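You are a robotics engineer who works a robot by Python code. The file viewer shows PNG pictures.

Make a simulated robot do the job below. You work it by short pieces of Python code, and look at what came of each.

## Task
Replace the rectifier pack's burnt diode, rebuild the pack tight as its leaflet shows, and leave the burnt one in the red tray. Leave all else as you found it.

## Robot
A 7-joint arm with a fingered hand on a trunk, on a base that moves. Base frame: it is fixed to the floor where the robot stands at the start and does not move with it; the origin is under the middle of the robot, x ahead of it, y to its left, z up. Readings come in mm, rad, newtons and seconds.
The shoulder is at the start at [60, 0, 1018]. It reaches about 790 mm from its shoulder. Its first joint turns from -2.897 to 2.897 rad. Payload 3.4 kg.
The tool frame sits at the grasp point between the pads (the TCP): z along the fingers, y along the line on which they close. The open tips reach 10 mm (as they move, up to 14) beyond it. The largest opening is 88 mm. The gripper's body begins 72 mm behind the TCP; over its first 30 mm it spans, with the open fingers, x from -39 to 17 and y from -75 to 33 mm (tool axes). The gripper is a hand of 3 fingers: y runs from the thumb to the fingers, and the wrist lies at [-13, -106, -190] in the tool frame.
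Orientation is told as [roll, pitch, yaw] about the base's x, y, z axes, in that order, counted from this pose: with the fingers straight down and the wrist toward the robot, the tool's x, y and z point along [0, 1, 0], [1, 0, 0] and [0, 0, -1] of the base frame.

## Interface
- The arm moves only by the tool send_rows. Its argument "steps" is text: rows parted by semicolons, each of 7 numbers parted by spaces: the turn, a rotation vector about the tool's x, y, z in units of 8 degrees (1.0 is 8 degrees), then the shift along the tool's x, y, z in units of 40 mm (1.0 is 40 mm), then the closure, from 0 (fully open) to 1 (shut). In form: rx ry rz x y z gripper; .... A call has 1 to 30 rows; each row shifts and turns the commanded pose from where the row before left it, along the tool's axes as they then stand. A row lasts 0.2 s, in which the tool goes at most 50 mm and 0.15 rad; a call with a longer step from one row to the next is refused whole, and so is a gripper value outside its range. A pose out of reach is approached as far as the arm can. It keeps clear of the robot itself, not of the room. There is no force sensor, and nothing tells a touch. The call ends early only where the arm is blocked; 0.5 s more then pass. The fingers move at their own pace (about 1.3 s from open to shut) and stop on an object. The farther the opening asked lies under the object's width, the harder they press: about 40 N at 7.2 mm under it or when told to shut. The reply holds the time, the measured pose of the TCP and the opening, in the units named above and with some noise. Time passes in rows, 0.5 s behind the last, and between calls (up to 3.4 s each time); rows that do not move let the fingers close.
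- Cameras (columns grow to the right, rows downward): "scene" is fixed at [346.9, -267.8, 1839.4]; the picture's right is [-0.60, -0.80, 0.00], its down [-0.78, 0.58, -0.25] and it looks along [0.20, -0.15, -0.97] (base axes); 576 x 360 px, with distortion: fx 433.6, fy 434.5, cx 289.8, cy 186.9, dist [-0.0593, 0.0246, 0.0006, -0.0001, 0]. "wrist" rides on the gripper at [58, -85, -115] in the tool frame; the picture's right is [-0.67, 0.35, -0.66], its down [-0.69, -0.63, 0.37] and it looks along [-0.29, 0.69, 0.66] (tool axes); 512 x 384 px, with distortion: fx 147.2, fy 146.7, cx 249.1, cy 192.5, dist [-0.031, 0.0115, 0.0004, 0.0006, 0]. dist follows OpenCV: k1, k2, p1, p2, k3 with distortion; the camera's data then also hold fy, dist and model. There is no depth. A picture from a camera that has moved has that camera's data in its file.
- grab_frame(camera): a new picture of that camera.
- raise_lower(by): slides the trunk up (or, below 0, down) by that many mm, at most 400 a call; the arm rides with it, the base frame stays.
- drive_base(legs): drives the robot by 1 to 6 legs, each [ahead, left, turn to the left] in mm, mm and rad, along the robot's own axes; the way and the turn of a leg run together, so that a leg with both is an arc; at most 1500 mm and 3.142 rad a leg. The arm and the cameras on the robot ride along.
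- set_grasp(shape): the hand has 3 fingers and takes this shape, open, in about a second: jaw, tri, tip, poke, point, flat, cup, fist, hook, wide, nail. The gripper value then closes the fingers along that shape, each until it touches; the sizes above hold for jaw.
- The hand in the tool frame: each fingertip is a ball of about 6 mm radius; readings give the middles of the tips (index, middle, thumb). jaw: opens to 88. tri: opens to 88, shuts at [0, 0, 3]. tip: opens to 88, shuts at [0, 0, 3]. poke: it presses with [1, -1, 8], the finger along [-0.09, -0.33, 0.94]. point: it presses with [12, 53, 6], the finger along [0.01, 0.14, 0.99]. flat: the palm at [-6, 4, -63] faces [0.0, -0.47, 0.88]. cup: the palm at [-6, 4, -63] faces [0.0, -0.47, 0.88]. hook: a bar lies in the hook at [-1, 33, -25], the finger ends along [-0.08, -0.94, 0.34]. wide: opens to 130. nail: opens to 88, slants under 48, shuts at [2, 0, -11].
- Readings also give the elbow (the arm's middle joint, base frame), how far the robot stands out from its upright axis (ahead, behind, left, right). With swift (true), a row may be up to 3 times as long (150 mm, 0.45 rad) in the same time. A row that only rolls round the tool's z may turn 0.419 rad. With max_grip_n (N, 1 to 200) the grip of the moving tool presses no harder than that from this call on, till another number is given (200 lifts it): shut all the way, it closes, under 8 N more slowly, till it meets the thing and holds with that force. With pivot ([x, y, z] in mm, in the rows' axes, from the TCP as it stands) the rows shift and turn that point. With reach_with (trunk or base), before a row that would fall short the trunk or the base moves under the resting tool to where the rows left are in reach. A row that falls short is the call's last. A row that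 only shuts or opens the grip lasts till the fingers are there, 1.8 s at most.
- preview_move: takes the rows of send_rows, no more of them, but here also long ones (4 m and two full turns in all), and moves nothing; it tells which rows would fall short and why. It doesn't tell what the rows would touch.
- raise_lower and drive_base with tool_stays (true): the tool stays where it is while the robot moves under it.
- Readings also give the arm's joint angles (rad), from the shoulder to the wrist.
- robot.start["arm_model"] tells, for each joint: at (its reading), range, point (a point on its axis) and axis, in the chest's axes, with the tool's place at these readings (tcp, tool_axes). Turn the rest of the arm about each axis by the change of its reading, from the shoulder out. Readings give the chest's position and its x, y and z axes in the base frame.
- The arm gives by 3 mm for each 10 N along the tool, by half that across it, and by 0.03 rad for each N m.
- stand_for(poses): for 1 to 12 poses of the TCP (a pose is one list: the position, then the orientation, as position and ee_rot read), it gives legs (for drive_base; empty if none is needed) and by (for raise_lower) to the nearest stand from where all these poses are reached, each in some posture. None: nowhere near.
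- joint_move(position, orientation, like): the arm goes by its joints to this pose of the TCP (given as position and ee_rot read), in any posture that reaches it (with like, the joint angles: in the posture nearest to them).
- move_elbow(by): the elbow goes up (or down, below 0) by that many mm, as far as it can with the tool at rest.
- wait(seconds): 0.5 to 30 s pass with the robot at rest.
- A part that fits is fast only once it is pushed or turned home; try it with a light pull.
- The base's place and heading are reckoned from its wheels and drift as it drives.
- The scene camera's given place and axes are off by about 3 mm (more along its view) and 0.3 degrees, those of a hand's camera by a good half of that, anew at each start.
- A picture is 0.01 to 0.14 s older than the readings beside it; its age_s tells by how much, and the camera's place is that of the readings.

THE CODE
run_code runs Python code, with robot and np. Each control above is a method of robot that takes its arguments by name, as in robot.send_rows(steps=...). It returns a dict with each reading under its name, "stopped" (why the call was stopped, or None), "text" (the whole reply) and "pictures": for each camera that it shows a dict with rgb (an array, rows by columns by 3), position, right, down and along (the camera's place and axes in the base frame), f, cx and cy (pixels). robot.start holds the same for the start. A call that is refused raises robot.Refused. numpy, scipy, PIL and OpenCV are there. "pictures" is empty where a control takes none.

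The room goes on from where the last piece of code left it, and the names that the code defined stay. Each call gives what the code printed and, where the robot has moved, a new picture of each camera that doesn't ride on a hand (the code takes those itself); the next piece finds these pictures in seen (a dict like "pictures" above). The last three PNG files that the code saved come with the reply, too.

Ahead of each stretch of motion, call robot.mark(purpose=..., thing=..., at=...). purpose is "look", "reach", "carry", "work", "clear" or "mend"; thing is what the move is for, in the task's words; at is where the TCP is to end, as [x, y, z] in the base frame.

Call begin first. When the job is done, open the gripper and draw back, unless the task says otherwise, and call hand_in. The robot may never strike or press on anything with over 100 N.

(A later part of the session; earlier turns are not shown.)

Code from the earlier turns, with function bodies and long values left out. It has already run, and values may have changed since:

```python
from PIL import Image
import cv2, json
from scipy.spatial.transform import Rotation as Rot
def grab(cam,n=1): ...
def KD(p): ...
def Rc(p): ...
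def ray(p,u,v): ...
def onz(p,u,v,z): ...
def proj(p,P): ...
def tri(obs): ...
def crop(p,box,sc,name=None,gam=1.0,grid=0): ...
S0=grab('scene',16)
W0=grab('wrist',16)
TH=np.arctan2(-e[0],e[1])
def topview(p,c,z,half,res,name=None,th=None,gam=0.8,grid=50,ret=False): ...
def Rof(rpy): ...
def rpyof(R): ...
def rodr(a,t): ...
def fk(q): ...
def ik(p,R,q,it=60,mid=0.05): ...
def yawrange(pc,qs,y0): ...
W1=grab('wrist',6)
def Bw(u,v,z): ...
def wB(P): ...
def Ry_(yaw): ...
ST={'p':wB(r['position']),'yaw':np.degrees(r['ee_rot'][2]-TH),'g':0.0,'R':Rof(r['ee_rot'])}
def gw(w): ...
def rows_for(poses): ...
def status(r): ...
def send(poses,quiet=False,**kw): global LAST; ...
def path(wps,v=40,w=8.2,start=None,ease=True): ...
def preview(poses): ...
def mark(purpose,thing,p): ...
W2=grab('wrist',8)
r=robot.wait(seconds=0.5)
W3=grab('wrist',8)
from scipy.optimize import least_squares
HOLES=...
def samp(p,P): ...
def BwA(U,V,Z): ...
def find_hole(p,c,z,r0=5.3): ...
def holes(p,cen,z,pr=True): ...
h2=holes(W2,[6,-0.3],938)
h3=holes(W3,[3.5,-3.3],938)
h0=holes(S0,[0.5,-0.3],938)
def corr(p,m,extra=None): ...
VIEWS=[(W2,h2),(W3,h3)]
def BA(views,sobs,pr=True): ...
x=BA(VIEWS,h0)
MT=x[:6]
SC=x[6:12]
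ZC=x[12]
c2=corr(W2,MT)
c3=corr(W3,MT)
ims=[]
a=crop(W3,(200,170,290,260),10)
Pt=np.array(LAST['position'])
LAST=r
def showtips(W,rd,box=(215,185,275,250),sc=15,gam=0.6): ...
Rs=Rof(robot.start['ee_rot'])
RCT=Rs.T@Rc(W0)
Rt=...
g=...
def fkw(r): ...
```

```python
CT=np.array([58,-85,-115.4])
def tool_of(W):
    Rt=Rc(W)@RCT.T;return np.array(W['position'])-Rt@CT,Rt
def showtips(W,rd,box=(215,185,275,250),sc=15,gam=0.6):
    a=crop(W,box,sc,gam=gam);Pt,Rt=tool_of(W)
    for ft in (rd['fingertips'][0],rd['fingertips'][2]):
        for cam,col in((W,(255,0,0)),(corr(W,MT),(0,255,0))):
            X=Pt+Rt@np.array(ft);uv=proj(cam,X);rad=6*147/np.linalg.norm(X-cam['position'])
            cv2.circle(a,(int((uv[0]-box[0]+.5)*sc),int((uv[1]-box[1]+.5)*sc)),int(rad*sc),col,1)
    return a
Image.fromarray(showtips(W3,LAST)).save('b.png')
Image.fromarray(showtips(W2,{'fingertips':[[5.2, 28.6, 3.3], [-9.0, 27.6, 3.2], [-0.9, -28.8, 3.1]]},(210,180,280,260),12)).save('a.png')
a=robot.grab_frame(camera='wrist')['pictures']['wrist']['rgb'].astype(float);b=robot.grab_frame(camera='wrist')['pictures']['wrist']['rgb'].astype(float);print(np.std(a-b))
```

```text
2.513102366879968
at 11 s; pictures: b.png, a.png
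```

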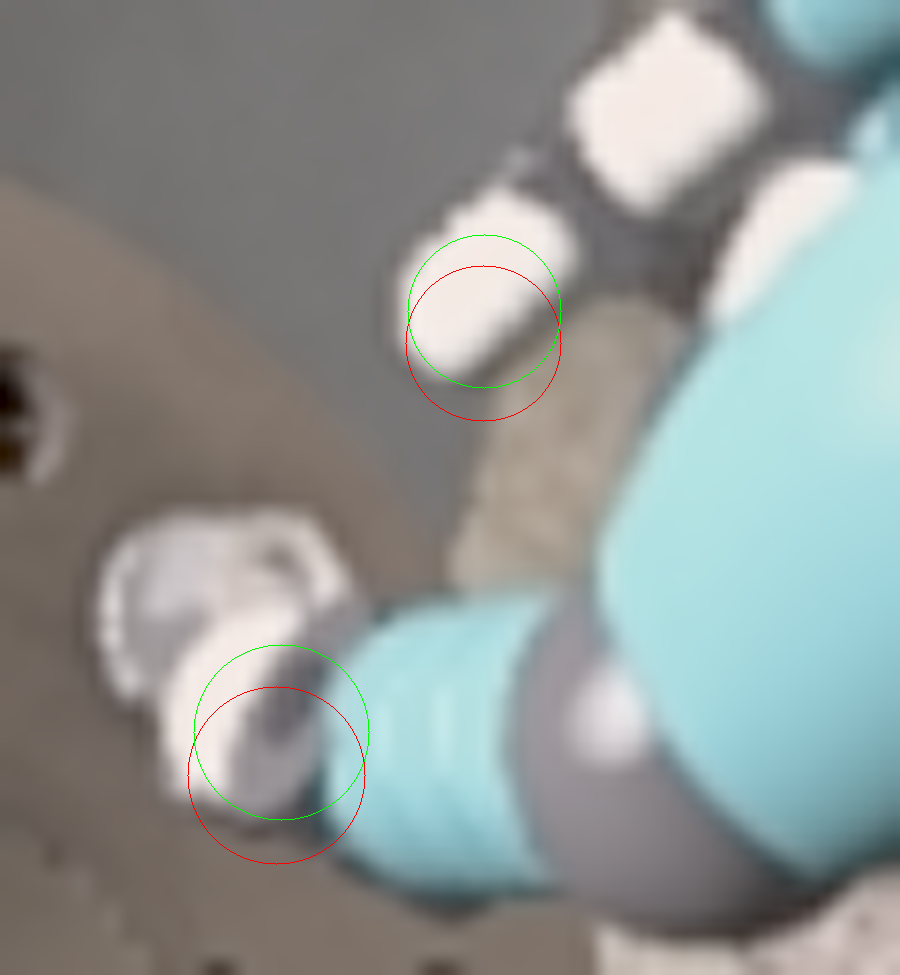

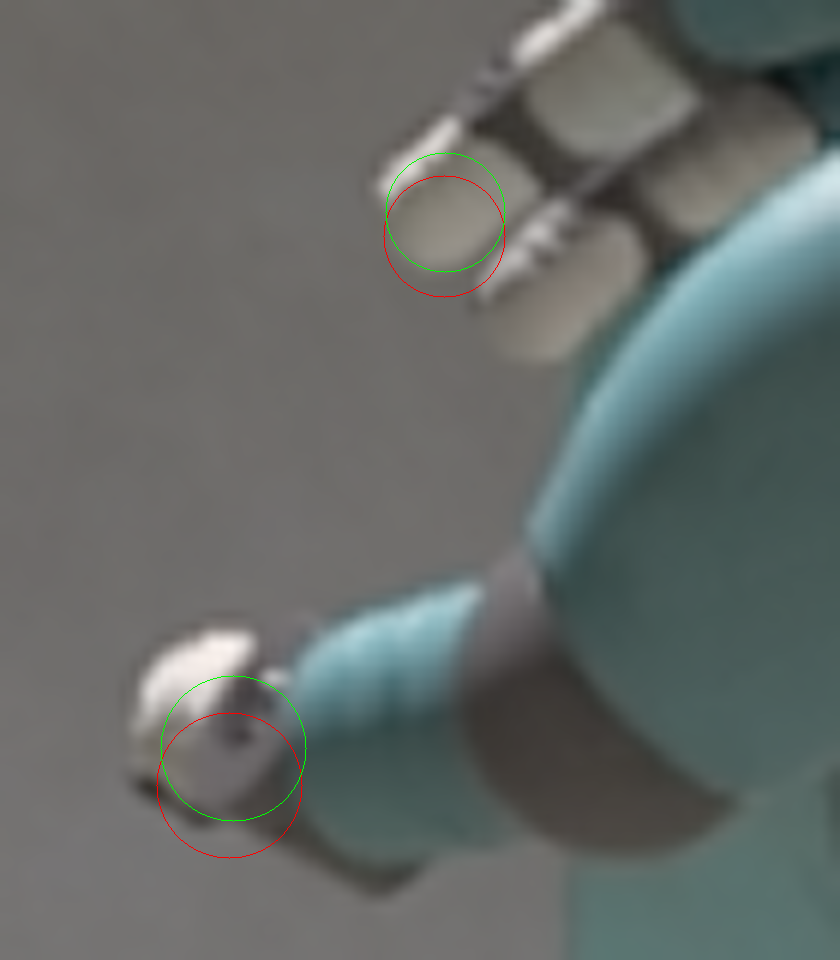

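```python
def toolview(W,x0,name,res=0.12):
    Pt,Rt=tool_of(W);c=corr(W,MT)
    ys=np.arange(-70,60,res);zs=np.arange(-80,25,res)
    Y,Z=np.meshgrid(ys,zs);P=Pt+np.stack([np.full_like(Y,x0),Y,Z],-1)@Rt.T
    uv=proj(c,P).astype(np.float32);a=cv2.remap(W['rgb'].astype(np.float32),uv[...,0],uv[...,1],cv2.INTER_CUBIC)
    a=(255*(np.clip(a,0,255)/255)**0.7).astype(np.uint8).copy()
    for y in range(-70,60,10):
        for z in range(-80,25,10): cv2.circle(a,(int((y+70)/res),int((z+80)/res)),2,(255,0,0) if y==0 or z==0 else (255,255,0),-1)
    if name: Image.fromarray(a).save(name)
    return a
toolview(W3,0,'a.png')
ims=[np.vstack([topview(p,Bw(3,0,0),z,30,0.15,grid=10,gam=0.6) for p in(c2,c3)]) for z in(949,951,953)]
Image.fromarray(np.hstack(ims)).save('b.png')
```

```text
at 11 s; pictures: a.png, b.png
```

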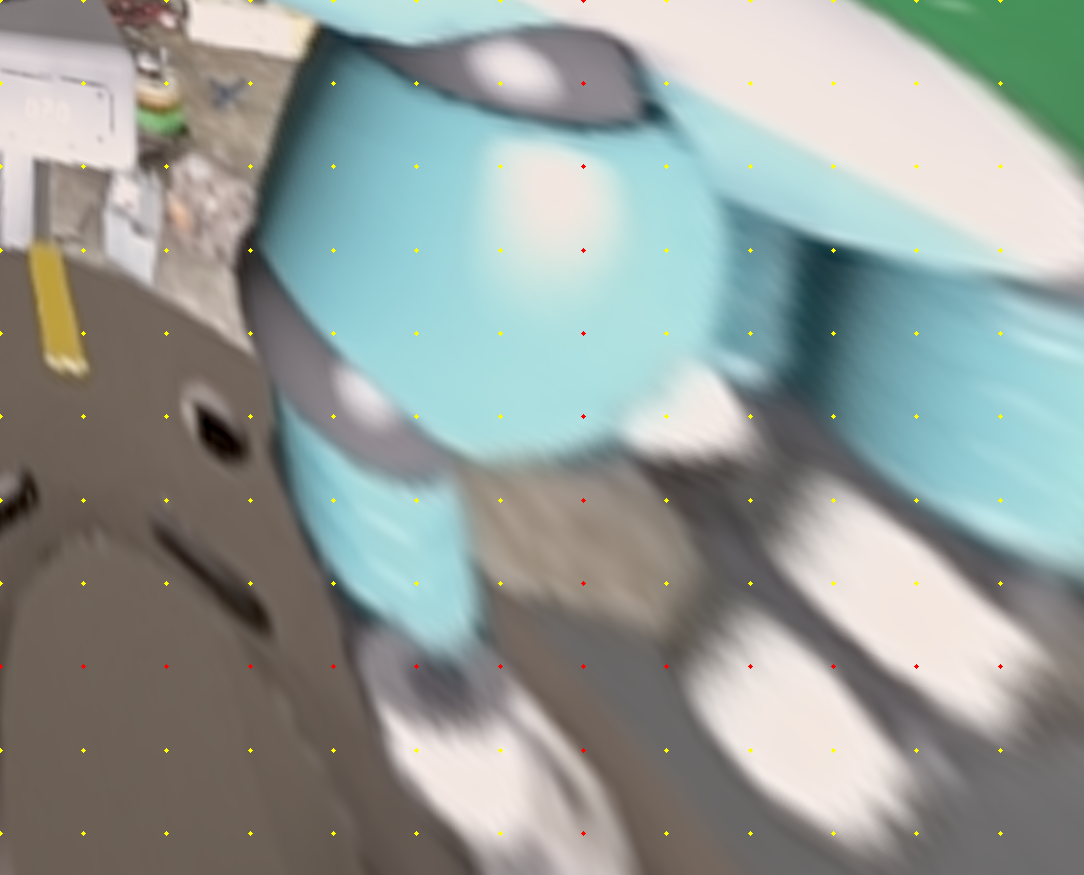

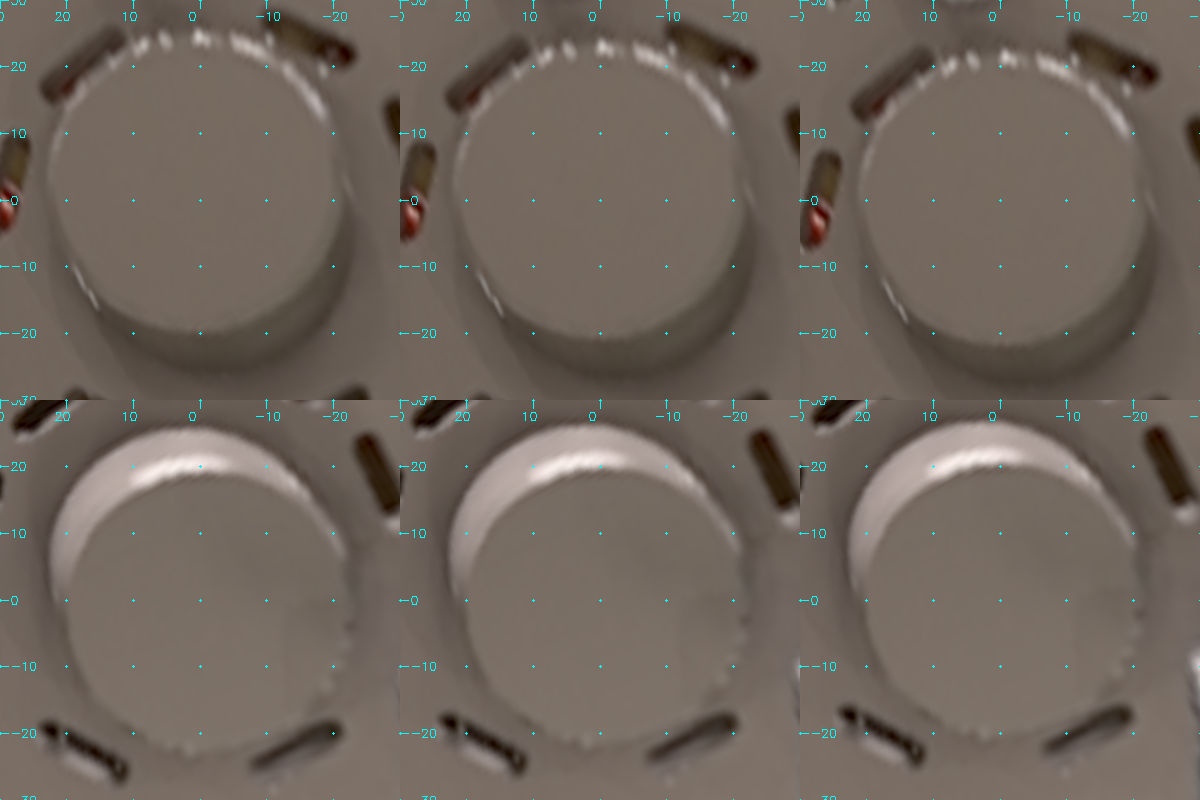

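```python
NR=np.array([-10.0,-47.6]);NB=np.array([52.7,9.8]);NL=np.array([-10.9,47.4])
def turn(p,y0,y1,g,step=22,dz=0):
    n=int(np.ceil(abs(y1-y0)/step))+1;inc=np.ones(n);inc[0]=inc[-1]=0.5;s_=np.cumsum(inc)/inc.sum()
    return [(np.array(p,float)+[0,0,dz*t],y0+(y1-y0)*t,g) for t in s_]
p=np.r_[NR,949]
for y0,y1 in((-62,178),(-122,178),(-182,118)):
    preview([(p,y0,0.7)]+turn(p,y0,y1,0.9,dz=1))
```

```text
13 every row is in reach
fingertips at the last pose, as now bent (base frame): [[414.0, -412.0, 947.0], [437.0, -413.0, 990.0], [450.0, -426.0, 947.0]]
16 every row is in reach
fingertips at the last pose, as now bent (base frame): [[414.0, -412.0, 947.0], [437.0, -413.0, 990.0], [450.0, -426.0, 947.0]]
16 every row is in reach
fingertips at the last pose, as now bent (base frame): [[429.0, -400.0, 947.0], [440.0, -421.0, 990.0], [435.0, -439.0, 947.0]]
at 11 s; pictures: scene
```

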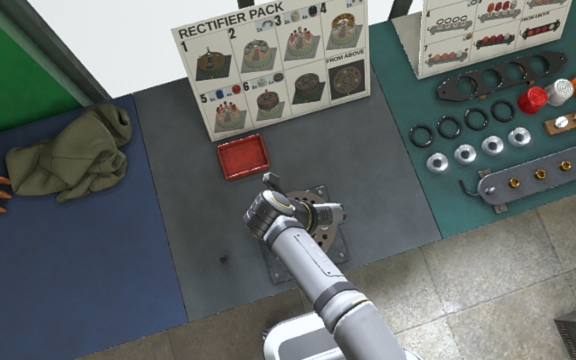

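```python
def look(n=6,pr=True):
    W=grab('wrist',n);P,R=tool_of(W);e=rpyof(R);P=wB(P)
    yaw=(np.degrees(e[2]-TH)-ST['yaw']+180)%360-180
    if pr: print('  cam TCP',P,'err',P-ST['p'],'yaw err %.2f'%yaw,'tilt mrad',e[:2]*1000)
    W['err']=P-ST['p'];W['yawerr']=yaw;W['tcp']=P;W['yaw']=ST['yaw']+yaw
    return W
g=ST['g']
mark('reach','right nut',[*NR,949.3])
ps=path([([*NR,964],-62,g,20),([*NR,949.3],-62,g,7)])
r=send(ps);print(r['fingertips'])
W4=look()
h4=holes(W4,[3,-2],938)
crop(W4,(190,160,300,270),9,'a.png',0.8,10)
crop(W4,(0,0,512,384),2,'b.png',0.8)
```

```text
t 12.6 TCP [ -8.45 -49.04 949.3 ] cmd [-10.  -47.6 949.3] yaw -62.0 cmd -62.0 tilt [-0.001, -0.001] w 24.4 q [0.667, 0.01, 0.787, 2.133, -0.799, 0.92, 1.686] trunk [-490.0, 100.0] 
[[0.2, 19.4, 3.0], [-7.9, -2.9, -39.7], [-0.8, -19.2, 3.1]]
  cam TCP [ -9.71 -48.22 948.49] err [ 0.29 -0.62 -0.81] yaw err 0.17 tilt mrad [-0.81 -2.89]
11 offset [ 4.92 -1.53] r 5.508392120768567
at 13 s; pictures: scene, a.png, b.png
```

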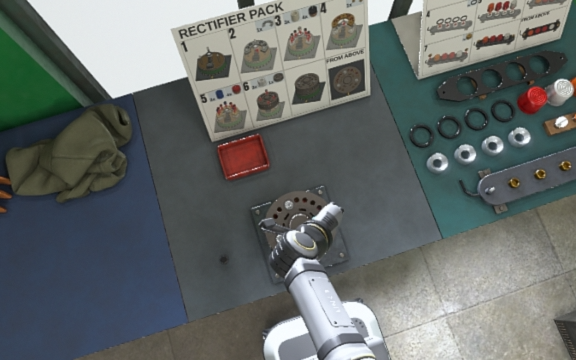

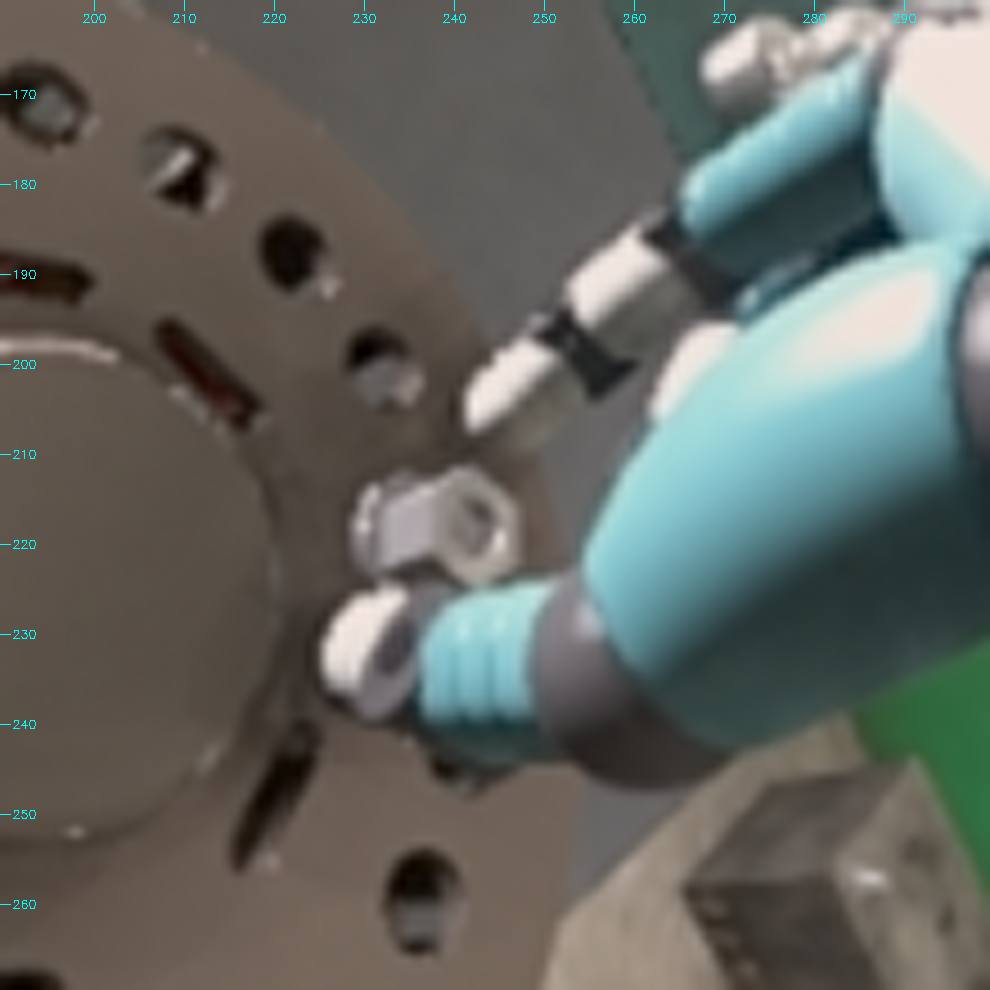

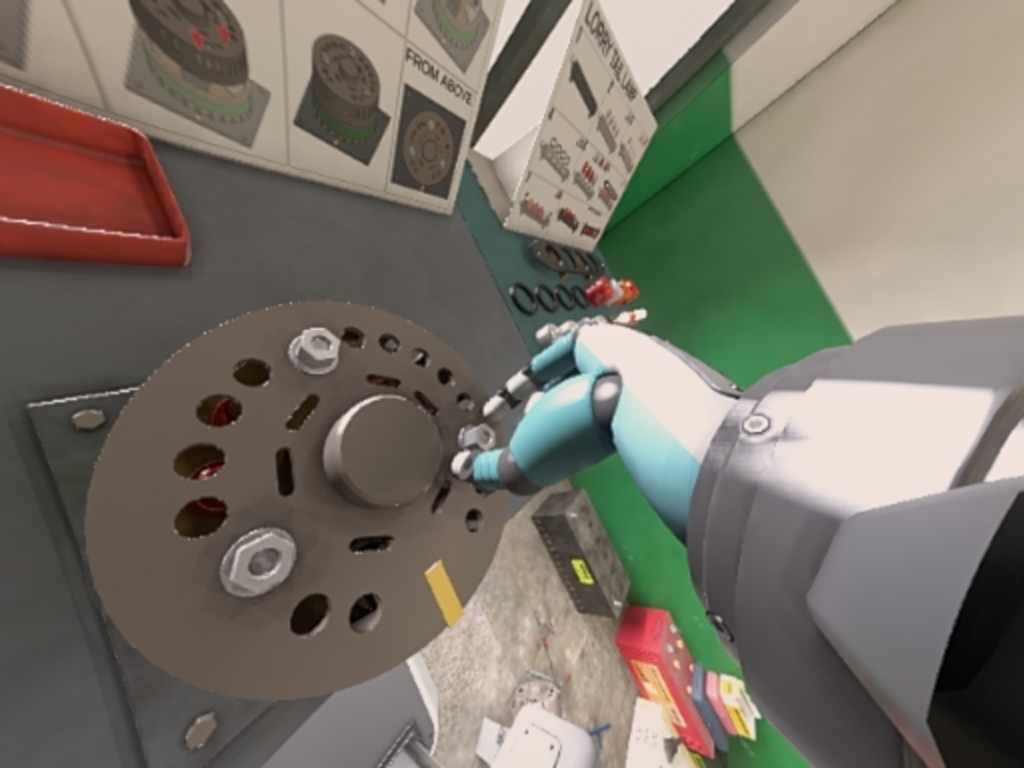

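```python
VIEWS.append((W4,h4));x=BA(VIEWS,h0);MT=x[:6];SC=x[6:12];ZC=x[12]
ims=[]
for c in (NR,NB,NL):
    ims.append(np.vstack([topview(corr(p,MT),Bw(*c,0),ZC+11,10,0.06,grid=5) for p in(W2,W3,W4)]))
Image.fromarray(np.hstack(ims)).save('a.png')
```

```text
mount [-0.34  2.47 -1.99 -1.16 -0.25  0.08] +- [1.01 0.84 1.09 1.88 1.62 1.66]
scene [-0.49 -0.91  2.08  0.63 -0.78 -4.41]
z 938.0905278403055 1.667017045647989 centre [2.73 0.29] [0.52 0.77] rms 0.4014347887125601
[[-0.16  0.13  0.03  0.16  0.18  0.16]
 [ 0.17  0.2  -0.21  0.24 -0.16  0.1 ]
 [-0.02 -0.37  0.19 -0.4  -0.02 -0.38]]
at 13 s; pictures: a.png
```

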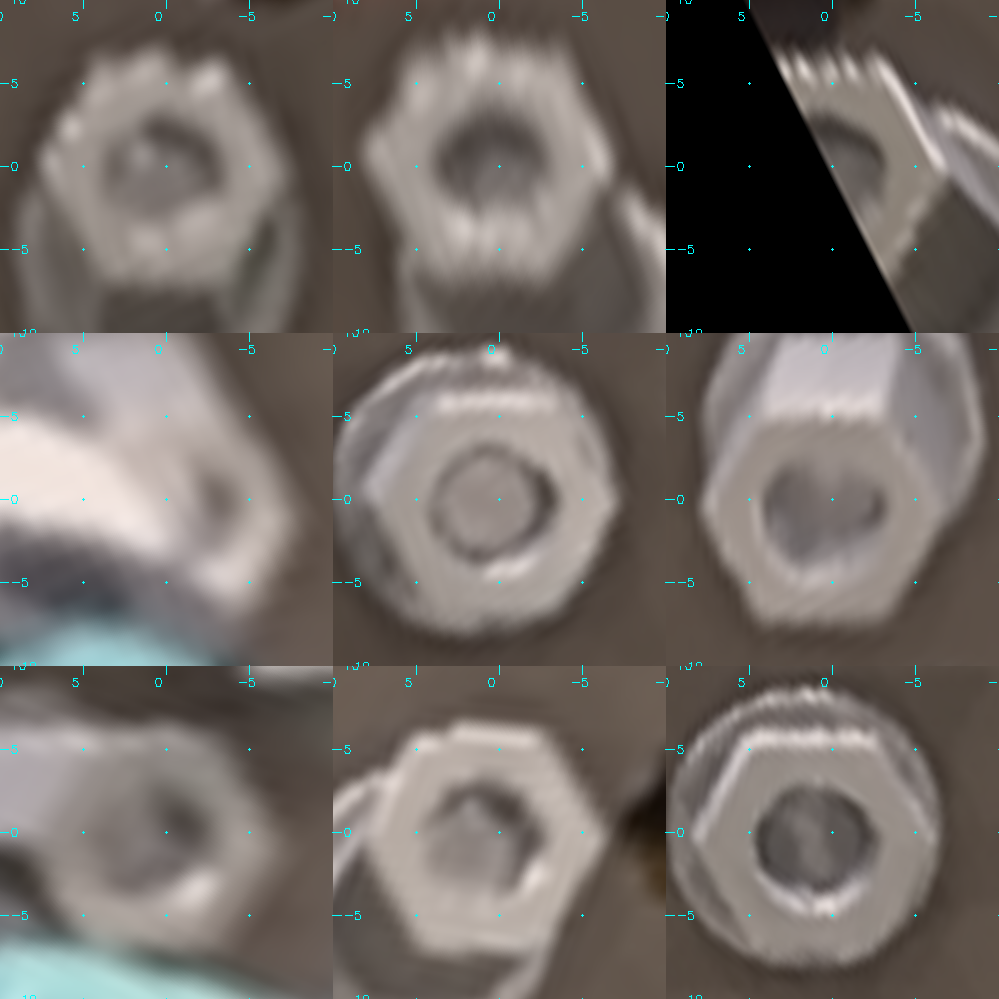

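```python
NR=np.array([-10.3,-47.0]);NB=np.array([52.6,10.4]);NL=np.array([-11.3,48.1])
p=np.r_[NR,949.3]
mark('work','right nut',p)
r=send([(p,-61.5,g),(p,-61.5,1.0),(p,-61.5,1.0)],max_grip_n=35);print(r['fingertips'])
W5=look();a=crop(W5,(205,185,275,255),7,None,0.8,10)
r=send(turn(p,-61.5,-1.5,1.0,step=8,dz=0.2));print(r['fingertips'])
W6=look();b=crop(W6,(205,185,275,255),7,None,0.8,10)
Image.fromarray(np.hstack([a,b])).save('a.png')
```

```text
t 14.3 TCP [ -8.04 -49.   948.8 ] cmd [-10.3 -47.  949.3] yaw -61.5 cmd -61.5 tilt [0.002, -0.003] w 3.9 q [0.665, 0.007, 0.787, 2.135, -0.798, 0.915, 1.681] trunk [-490.0, 100.0] 
[[1.0, 9.4, 5.2], [-7.9, -2.9, -39.7], [-0.2, -13.9, 2.8]]
  cam TCP [ -8.7  -49.73 948.46] err [ 1.6  -2.73 -0.84] yaw err 0.14 tilt mrad [ 1.57 -4.15]
t 16.5 TCP [ -2.22 -43.49 949.6 ] cmd [-10.3 -47.  949.5] yaw -1.6 cmd -1.5 tilt [-0.003, -0.006] w 3.4 q [0.223, -0.143, 0.023, 2.292, 0.291, 0.36, -0.405] trunk [-490.0, 100.0] 
[[1.6, -1.5, 0.4], [-7.8, -2.6, -47.3], [10.3, 18.7, -11.2]]
  cam TCP [ -3.03 -41.88 948.86] err [ 7.27  5.12 -0.64] yaw err 0.02 tilt mrad [-1.94 -5.28]
at 17 s; pictures: scene, a.png
```

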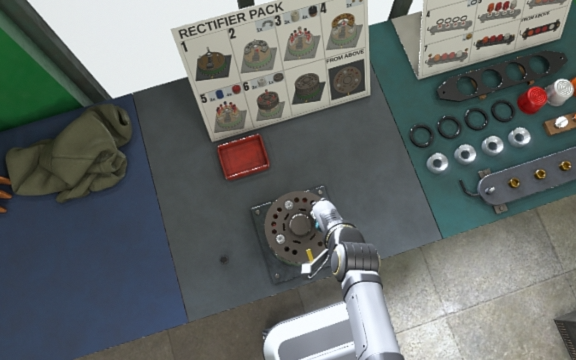

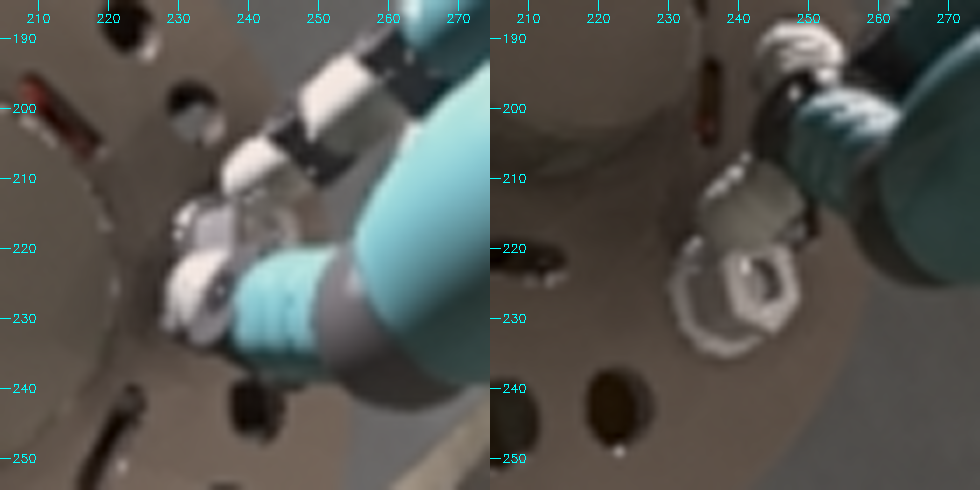

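```python
mark('mend','right nut',[*NR,965])
r=send([([*NR,953],-1.5,0.70),([*NR,961],-1.5,0.70),([*NR,965],-1.5,0.70),([*NR,965],-1.5,0.70)]);print(r['fingertips'])
W7=look();h7=holes(W7,[5,0],938)
a=crop(W7,(195,185,285,265),7,None,0.8,10)
b=topview(corr(W7,MT),Bw(*NR,0),949.1,14,0.05,grid=5)
Image.fromarray(np.hstack([a,b])).save('a.png')
```

```text
t 17.6 TCP [-10.51 -48.59 964.8 ] cmd [-10.3 -47.  965. ] yaw -1.5 cmd -1.5 tilt [-0.002, 0.003] w 26.6 q [0.236, -0.18, 0.021, 2.269, 0.265, 0.429, -0.386] trunk [-490.0, 100.0] 
[[0.2, 20.3, 4.2], [-7.9, -3.2, -39.9], [0.2, -19.9, 2.1]]
  cam TCP [-10.7  -48.41 965.04] err [-0.4  -1.41  0.04] yaw err 0.12 tilt mrad [-1.51  1.7 ]
13 offset [5.23 0.69] r 5.537320049504708
at 18 s; pictures: scene, a.png
```

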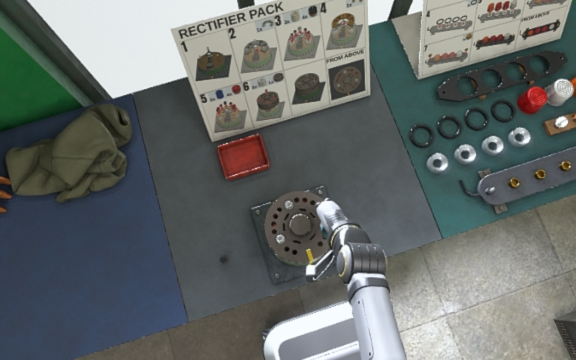

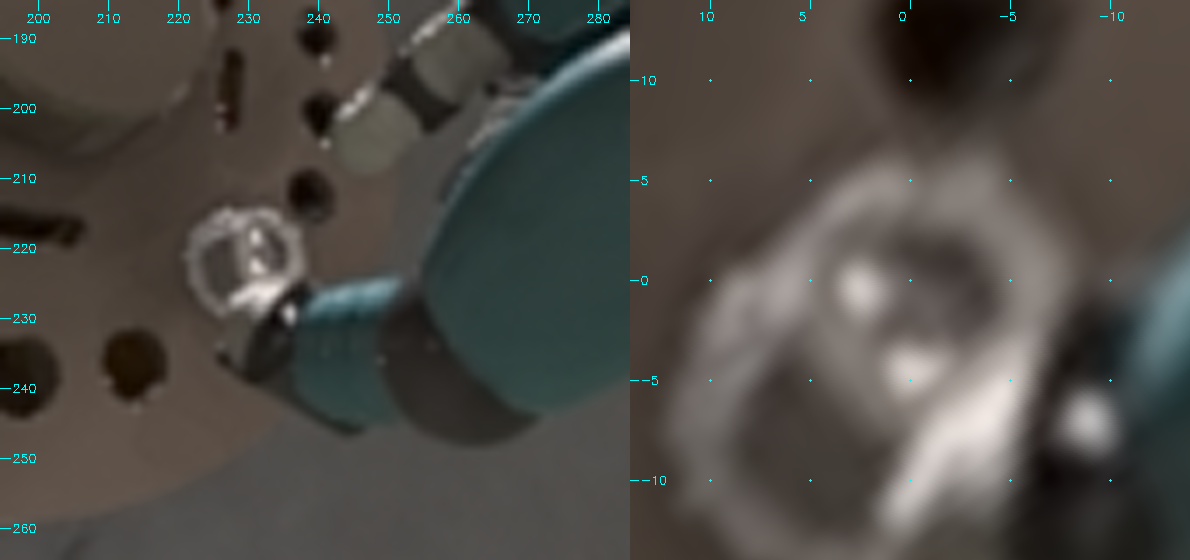

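```python
VIEWS.append((W7,h7));x=BA(VIEWS,h0);MT=x[:6];SC=x[6:12];ZC=x[12]
def drawnut(W,c,zb,ang,box=None,sc=14,gam=0.7,draw=True,H=11.0):
    cam=corr(W,MT);uv=proj(cam,Bw(c[0],c[1],zb+6));hw=int(16*147/np.linalg.norm(Bw(c[0],c[1],zb+6)-cam['position']))+1
    x0,y0=int(uv[0])-hw,int(uv[1])-hw;box=(x0,y0,x0+2*hw,y0+2*hw);sc=int(round(420/(2*hw)))
    a=crop(W,box,sc,gam=gam)
    def pl(P,col):
        q=((proj(cam,P)-[x0,y0]+.5)*sc*16).astype(np.int32);cv2.polylines(a,[q],True,col,1,cv2.LINE_AA,4)
    if draw:
        t=np.radians(ang+30+60*np.arange(6));pl(BwA(c[0]+7.5*np.cos(t),c[1]+7.5*np.sin(t),zb+H),(255,0,0))
        t=np.linspace(0,2*np.pi,40);pl(BwA(c[0]+3.4*np.cos(t),c[1]+3.4*np.sin(t),zb+H),(255,0,0));pl(BwA(c[0]+9*np.cos(t),c[1]+9*np.sin(t),zb+1),(0,255,0))
    return cv2.resize(a,(420,420))
Image.fromarray(np.vstack([np.hstack([drawnut(W,NR,ZC,an,draw=d) for W,an in((W4,-1),(W6,25),(W7,25))]) for d in(False,True)])).save('a.png')
topview(corr(W6,MT),Bw(*NR,0),ZC+11,14,0.05,'b.png',grid=5)
```

```text
mount [-0.04  2.16 -1.51 -1.34 -0.4  -0.48] +- [0.95 0.67 0.97 1.75 1.48 1.59]
scene [-0.21 -0.94  3.    0.7  -0.54 -4.93]
z 938.2292703512248 1.5083533490079026 centre [ 2.71 -0.26] [0.38 0.53] rms 0.4109310653636576
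[[-0.36  0.11 -0.02  0.16  0.44  0.21]
 [ 0.3   0.13 -0.24  0.18 -0.28  0.19]
 [-0.17 -0.34  0.23 -0.35  0.13 -0.32]
 [ 0.2   0.06  0.04  0.05 -0.22 -0.14]]
at 18 s; pictures: a.png, b.png
```

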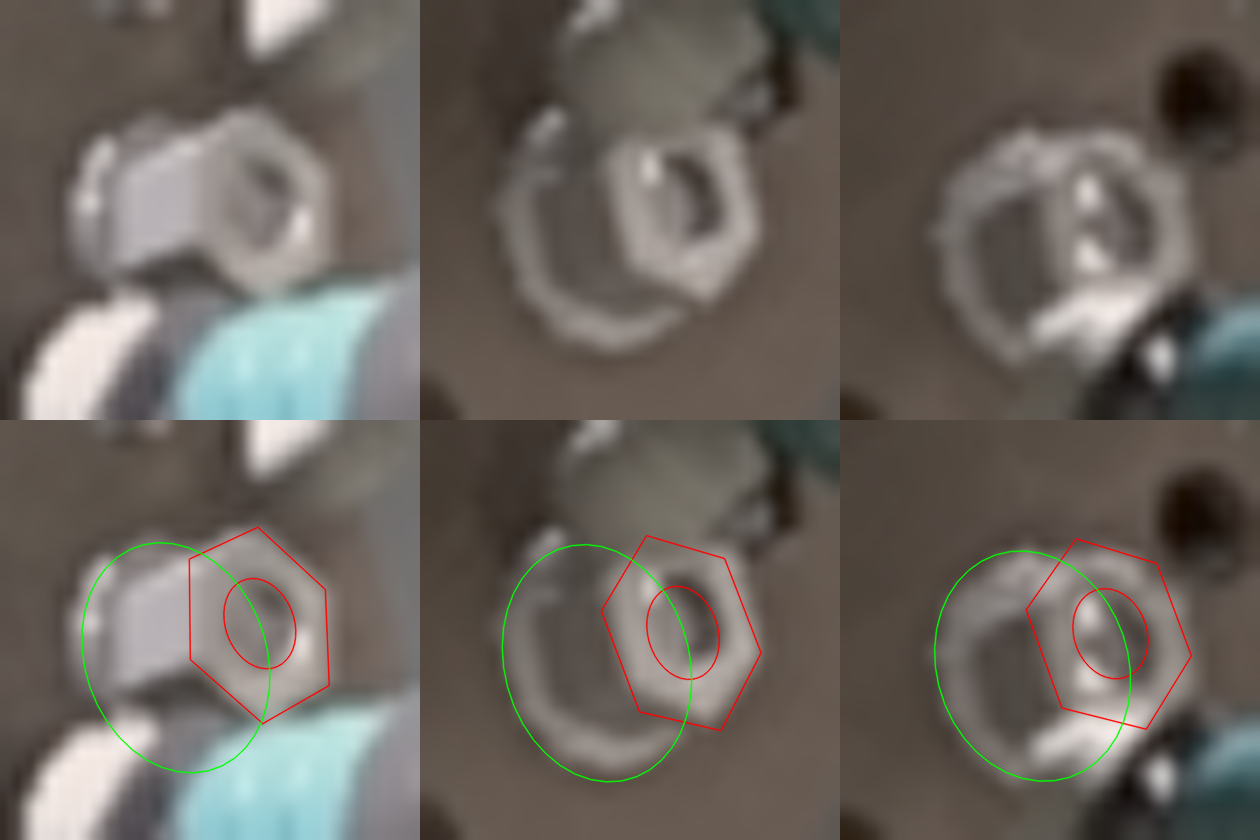

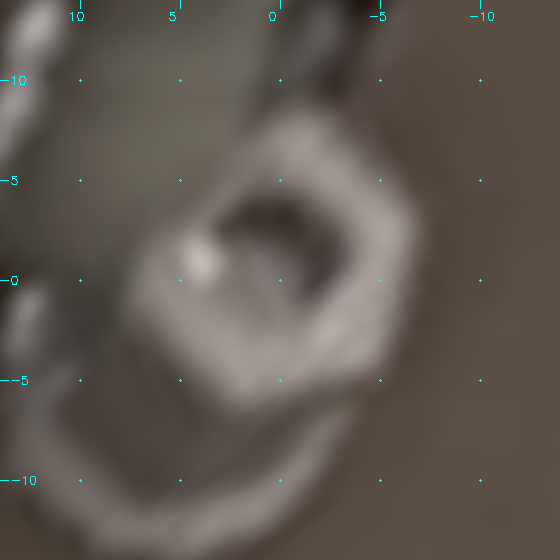

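```python
p=np.r_[NR,949.0]
mark('mend','right nut',p)
r=send(path([([*NR,962],-39,0.70,20),(p,-39,0.70,7)]));print(r['fingertips'])
W8=look()
Image.fromarray(np.hstack([drawnut(W8,NR,ZC,an,draw=d) for an,d in((0,False),(18,True),(26,True))])).save('a.png')
```

```text
t 19.6 TCP [ -9.36 -47.34 949.1 ] cmd [-10.3 -47.  949. ] yaw -38.8 cmd -39.0 tilt [-0.005, -0.003] w 26.2 q [0.75, -0.152, 0.742, 2.257, -0.583, 0.562, 1.126] trunk [-490.0, 100.0] 
[[0.3, 19.9, 4.2], [-7.9, -3.2, -39.9], [0.2, -19.9, 2.1]]
  cam TCP [ -9.04 -49.14 948.15] err [ 1.26 -2.14 -0.85] yaw err 0.25 tilt mrad [-2.07 -1.55]
at 20 s; pictures: scene, a.png
```

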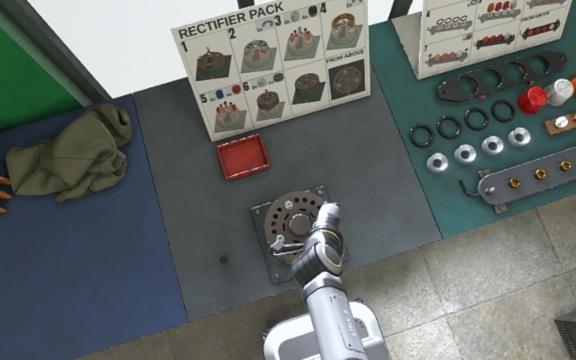

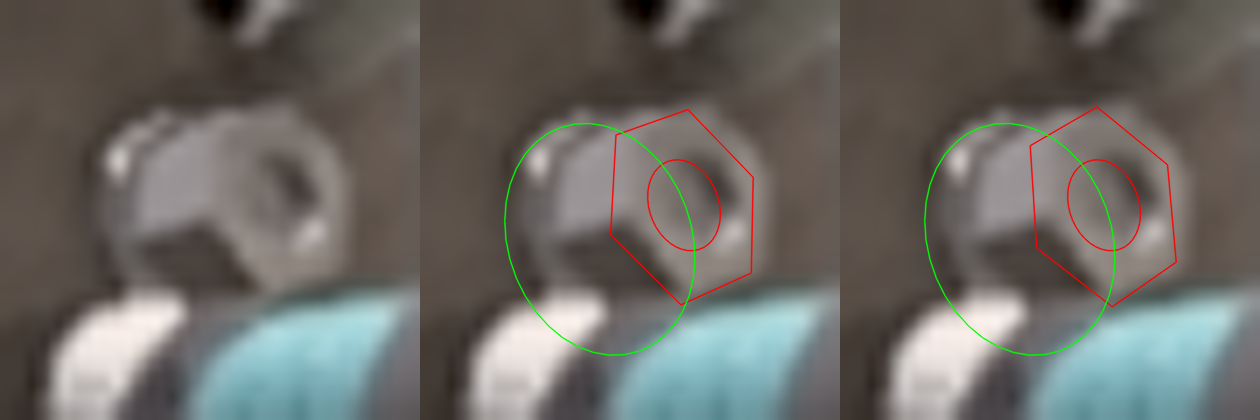

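```python
HW=x[13:39].reshape(13,2);CC=(HW-HOLES).mean(0)
def pnp(W,h=None,pr=True):
    cam=corr(W,MT)
    if h is None: h=holes(cam,CC,ZC,False)
    k=list(h);P=BwA(HW[k,0],HW[k,1],ZC);uv=np.array([h[i][3] for i in k])
    Pt,Rt=tool_of(W)
    def mk(e):
        Rr=Rot.from_rotvec(e[3:]/1000).as_matrix();q=dict(cam);Rn=Rr@Rc(cam)
        q.update(position=Pt+e[:3]+Rr@(cam['position']-Pt),right=Rn[:,0],down=Rn[:,1],along=Rn[:,2]);return q
    f=least_squares(lambda e:np.r_[((proj(mk(e),P)-uv)/0.2).ravel(),e[:3]/3,e[3:]/2.5],np.zeros(6),loss='soft_l1',f_scale=2)
    T=wB(Pt+f.x[:3])
    if pr: print('  holes',len(k),'true TCP',T,'vs cam',T-wB(Pt),'rot',f.x[3:],'rms',round(np.std(f.fun[:-6])*0.2,2))
    c=mk(f.x);c['true']=T;return c
for W in(W2,W3,W4,W5,W6,W7,W8): pnp(W)
```

```text
holes 10 true TCP [ -40.36 -129.91  995.85] vs cam [-0.49 -0.03  0.14] rot [0.06 0.89 0.26] rms 0.05
  holes 12 true TCP [ -5.7  -47.87 971.93] vs cam [ 0.34  0.26 -0.3 ] rot [-0.02  1.29  0.59] rms 0.07
  holes 12 true TCP [ -9.86 -48.63 948.85] vs cam [-0.15 -0.41  0.36] rot [-0.1   0.78 -1.15] rms 0.08
  holes 12 true TCP [ -9.55 -47.76 949.33] vs cam [-0.85  1.97  0.86] rot [-1.11  0.95 -1.21] rms 0.14
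  holes 9 true TCP [ -4.06 -43.32 948.47] vs cam [-1.03 -1.44 -0.39] rot [-0.87  0.19  0.18] rms 0.09
  holes 12 true TCP [-10.57 -48.26 965.13] vs cam [0.13 0.16 0.09] rot [-0.48  0.18 -1.22] rms 0.07
  holes 11 true TCP [-10.25 -47.71 949.05] vs cam [-1.2   1.44  0.9 ] rot [-0.58  1.25  0.85] rms 0.09
at 20 s; pictures: none, as the robot has not moved
```

```python
def recmd(W,p):
    W=dict(W);Pt,Rt=tool_of(W);W['raw']=W['position'];W['position']=Bw(*p)+Rt@CT;W['cmd']=np.array(p,float);return W
def look(n=6,pr=False):
    W=grab('wrist',n);P,R=tool_of(W);e=rpyof(R);P=wB(P)
    yaw=(np.degrees(e[2]-TH)-ST['yaw']+180)%360-180
    if pr: print('  cam err',P-ST['p'],'yaw err %.2f'%yaw,'tilt mrad',e[:2]*1000)
    W=recmd(W,ST['p']);W['yaw']=ST['yaw'];W['err']=P-ST['p'];W['yawerr']=yaw
    return W
W2=recmd(W2,[-40,-130,995]);W3=recmd(W3,[-6,-48,972]);W4=recmd(W4,[-10,-47.6,949.3]);W7=recmd(W7,[-10.3,-47,965]);W8=recmd(W8,[-10.3,-47,949])
h8=holes(W8,[5,0],938)
VIEWS=[(W2,h2),(W3,h3),(W4,h4),(W7,h7),(W8,h8)]
def recal():
    global MT,SC,ZC,HW,CC
    x=BA(VIEWS,h0);MT=x[:6];SC=x[6:12];ZC=x[12];HW=x[13:39].reshape(13,2);CC=(HW-HOLES).mean(0)
recal()
def drawnut(W,c,zb,ang,gam=0.7,draw=True,H=11.0,cam=None):
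    cam=cam or pnp(W,pr=False);uv=proj(cam,Bw(c[0],c[1],zb+6));hw=int(16*147/np.linalg.norm(Bw(c[0],c[1],zb+6)-cam['position']))+1
    x0,y0=int(uv[0])-hw,int(uv[1])-hw;box=(x0,y0,x0+2*hw,y0+2*hw);sc=int(round(420/(2*hw)))
    a=crop(W,box,sc,gam=gam)
    def pl(P,col):
        q=(((proj(cam,P)-[x0,y0]+.5)*sc-.5)*16).astype(np.int32);cv2.polylines(a,[q],True,col,1,cv2.LINE_AA,4)
    if draw:
        t=np.radians(ang+30+60*np.arange(6));pl(BwA(c[0]+7.5*np.cos(t),c[1]+7.5*np.sin(t),zb+H),(255,0,0))
        t=np.linspace(0,2*np.pi,40);pl(BwA(c[0]+3.4*np.cos(t),c[1]+3.4*np.sin(t),zb+H),(255,0,0));pl(BwA(c[0]+9*np.cos(t),c[1]+9*np.sin(t),zb+1),(0,255,0))
    return cv2.resize(a,(420,420))
cs=[pnp(W) for W in(W3,W4,W8)]
ims=[np.vstack([topview(p,Bw(*(CC+c),0),ZC+11,10,0.06,grid=5) for p in cs]) for c in (np.array([-13,-47.]),np.array([50,10.]),np.array([-14,48.]))]
Image.fromarray(np.hstack(ims)).save('a.png')
```

```text
11 offset [ 5.53 -0.37] r 5.5001953090306355
mount [-0.35  2.76 -1.93 -1.39 -0.94  0.03] +- [0.99 0.69 1.02 1.71 1.47 1.54]
scene [-0.69 -0.67  1.39  0.38 -0.99 -4.67]
z 937.5184348699876 1.5762255701484689 centre [2.39 0.7 ] [0.37 0.52] rms 0.4669205053641481
[[-0.03  0.48  0.41  0.56 -0.29  0.39]
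 [ 0.1   0.3  -0.02  0.36  0.03 -0.02]
 [ 0.02 -0.59 -0.39 -0.15 -0.05 -0.39]
 [-0.13 -0.17  0.05 -0.25  0.06 -0.38]
 [ 0.04 -0.06 -0.03 -0.1   0.1   0.32]]
  holes 12 true TCP [ -5.96 -47.63 972.  ] vs cam [ 0.04  0.37 -0.  ] rot [0.52 1.64 0.17] rms 0.08
  holes 12 true TCP [ -9.84 -48.17 948.83] vs cam [ 0.16 -0.57 -0.47] rot [ 0.6   0.53 -1.11] rms 0.08
  holes 12 true TCP [-10.11 -47.06 948.91] vs cam [ 0.19 -0.06 -0.09] rot [-0.45  0.43  1.18] rms 0.14
at 20 s; pictures: a.png
```

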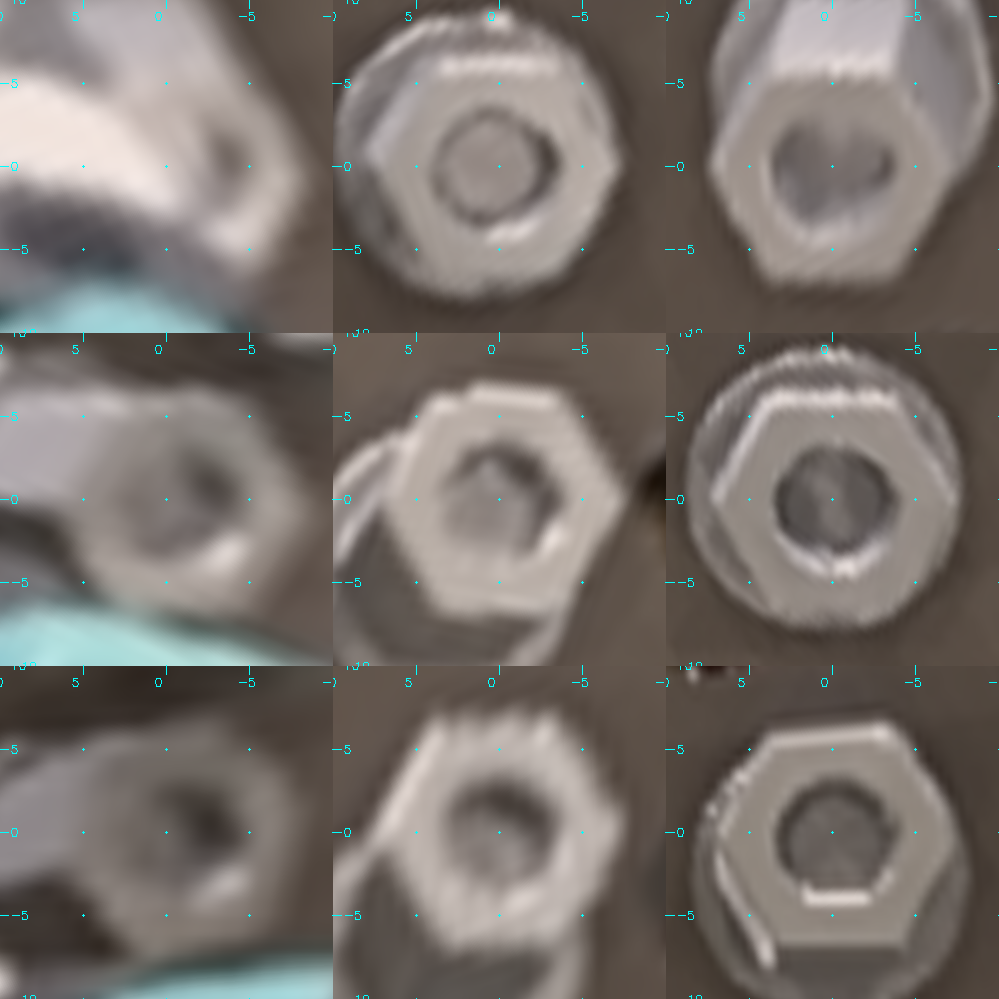

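```python
NR=np.array([-10.8,-47.0]);NB=np.array([52.4,10.7]);NL=np.array([-11.8,48.5])
def gt(w): return float(np.clip(1-w/82.,0,1))
p=np.r_[NR,948.6]
mark('work','right nut',p)
r=send([(p,-42,0.70),(p,-42,gt(8)),(p,-42,gt(8))],max_grip_n=15);print(r['fingertips'])
W9=look();pnp(W9)
r=send(turn(p,-42,-12,gt(8),step=8,dz=0.1));print(r['fingertips'])
W10=look();pnp(W10)
Image.fromarray(np.vstack([np.hstack([drawnut(W,NR,ZC,an,draw=d) for W,an in((W9,18),(W10,48))]) for d in(False,True)])).save('a.png')
```

```text
t 21.4 TCP [ -6.9  -46.17 948.9 ] cmd [-10.8 -47.  948.6] yaw -41.6 cmd -42.0 tilt [-0.003, 0.0] w 11.5 q [0.763, -0.136, 0.775, 2.243, -0.627, 0.602, 1.22] trunk [-490.0, 100.0] 
[[1.2, 8.2, 3.2], [-6.7, -3.0, -47.1], [1.9, -10.2, 2.1]]
  holes 12 true TCP [ -9.08 -45.74 948.68] vs cam [1.72 1.26 0.08] rot [-0.69  0.95  0.27] rms 0.09
t 23.0 TCP [ -8.53 -44.83 947.7 ] cmd [-10.8 -47.  948.7] yaw -12.1 cmd -12.0 tilt [-0.001, -0.003] w 10.4 q [0.431, -0.173, 0.278, 2.314, -0.003, 0.347, 0.08] trunk [-490.0, 100.0] 
[[1.2, 8.2, 3.2], [-7.2, -2.0, -49.6], [3.3, -9.7, 1.9]]
  holes 11 true TCP [ -9.97 -44.48 948.92] vs cam [0.83 2.52 0.22] rot [-1.91  0.97 -0.89] rms 0.11
at 23 s; pictures: scene, a.png
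```

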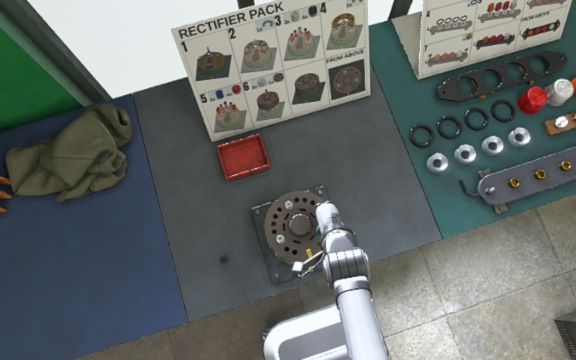

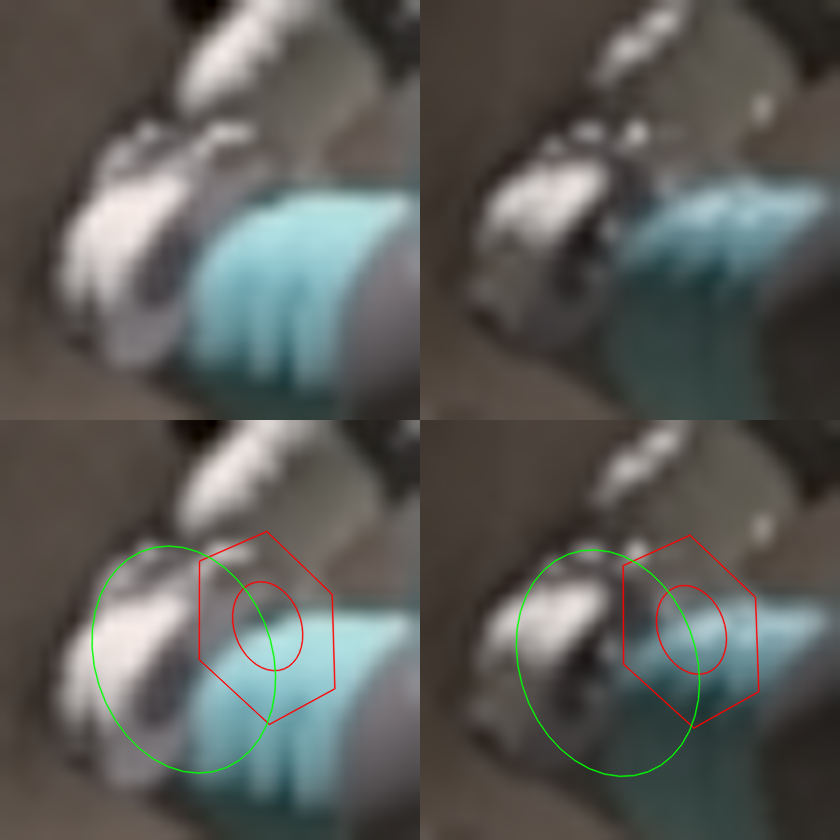

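```python
mark('mend','right nut',[*NR,968])
r=send([(ST['p'],-12,0.70),(ST['p'],-12,0.70)]);print(r['fingertips'])
W11=look();pnp(W11)
Image.fromarray(np.hstack([drawnut(W11,NR,ZC,an,draw=d) for an,d in((0,False),(18,True),(48,True))])).save('a.png')
topview(pnp(W11,pr=False),Bw(*NR,0),ZC+11,14,0.05,'b.png',grid=5)
```

```text
t 24.7 TCP [ -9.76 -47.69 948.2 ] cmd [-10.8 -47.  948.7] yaw -12.2 cmd -12.0 tilt [-0.002, -0.004] w 28.6 q [0.431, -0.171, 0.272, 2.313, 0.0, 0.347, 0.075] trunk [-490.0, 100.0] 
[[-0.3, 18.9, 2.9], [-6.9, -3.5, -40.4], [-0.1, -20.8, 2.5]]
  holes 9 true TCP [-10.51 -47.25 948.75] vs cam [ 0.29 -0.25  0.05] rot [-0.52  0.37 -1.35] rms 0.1
at 25 s; pictures: scene, a.png, b.png
```

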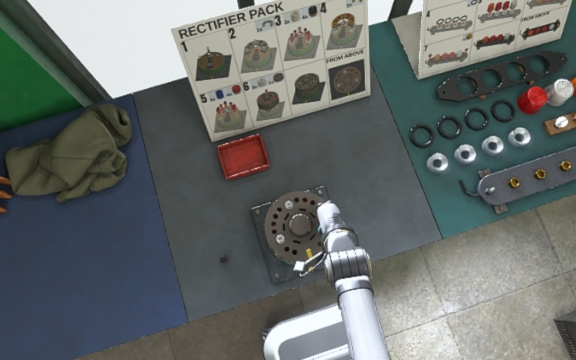

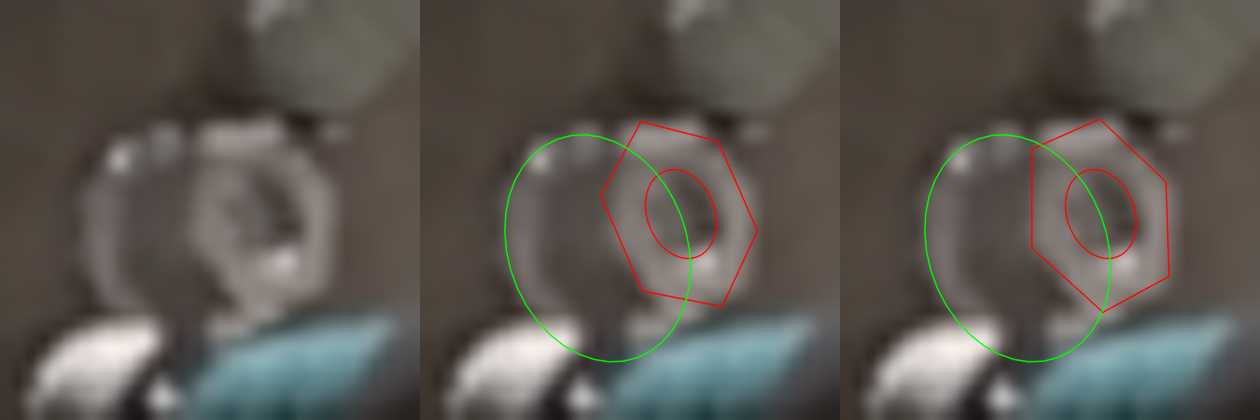

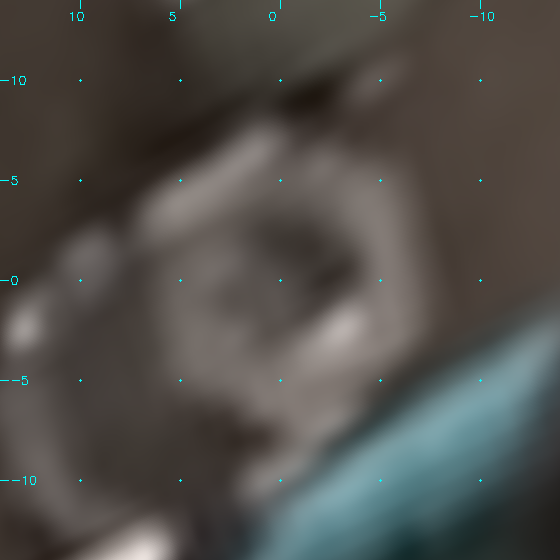

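```python
r=send(path([([*NR,968],-12,0.70,12)]),quiet=True)
r=robot.set_grasp(shape='tri');ST['g']=0.0;print(r['fingertips'],r['width'])
r=send(path([([*NR,966],-82,0.72,12)],w=16));print(r['fingertips'])
W12=look();pnp(W12)
crop(W12,(195,170,305,270),9,'a.png',0.7,10)
```

```text
[[6.8, 48.5, 2.3], [-7.5, 44.3, 3.4], [0.1, -49.6, 1.3]] 82.2
t 28.3 TCP [-11.42 -49.32 965.4 ] cmd [-10.8 -47.  966. ] yaw -81.9 cmd -82.0 tilt [0.006, -0.001] w 26.8 q [0.724, 0.162, 0.935, 1.963, -0.826, 1.265, 1.983] trunk [-490.0, 100.0] 
[[6.8, 19.2, 2.5], [-7.0, 17.7, 2.8], [0.4, -21.6, 2.8]]
  holes 12 true TCP [-10.7  -47.   965.64] vs cam [ 0.1  -0.   -0.36] rot [0.98 0.72 0.29] rms 0.12
at 28 s; pictures: scene, a.png
```

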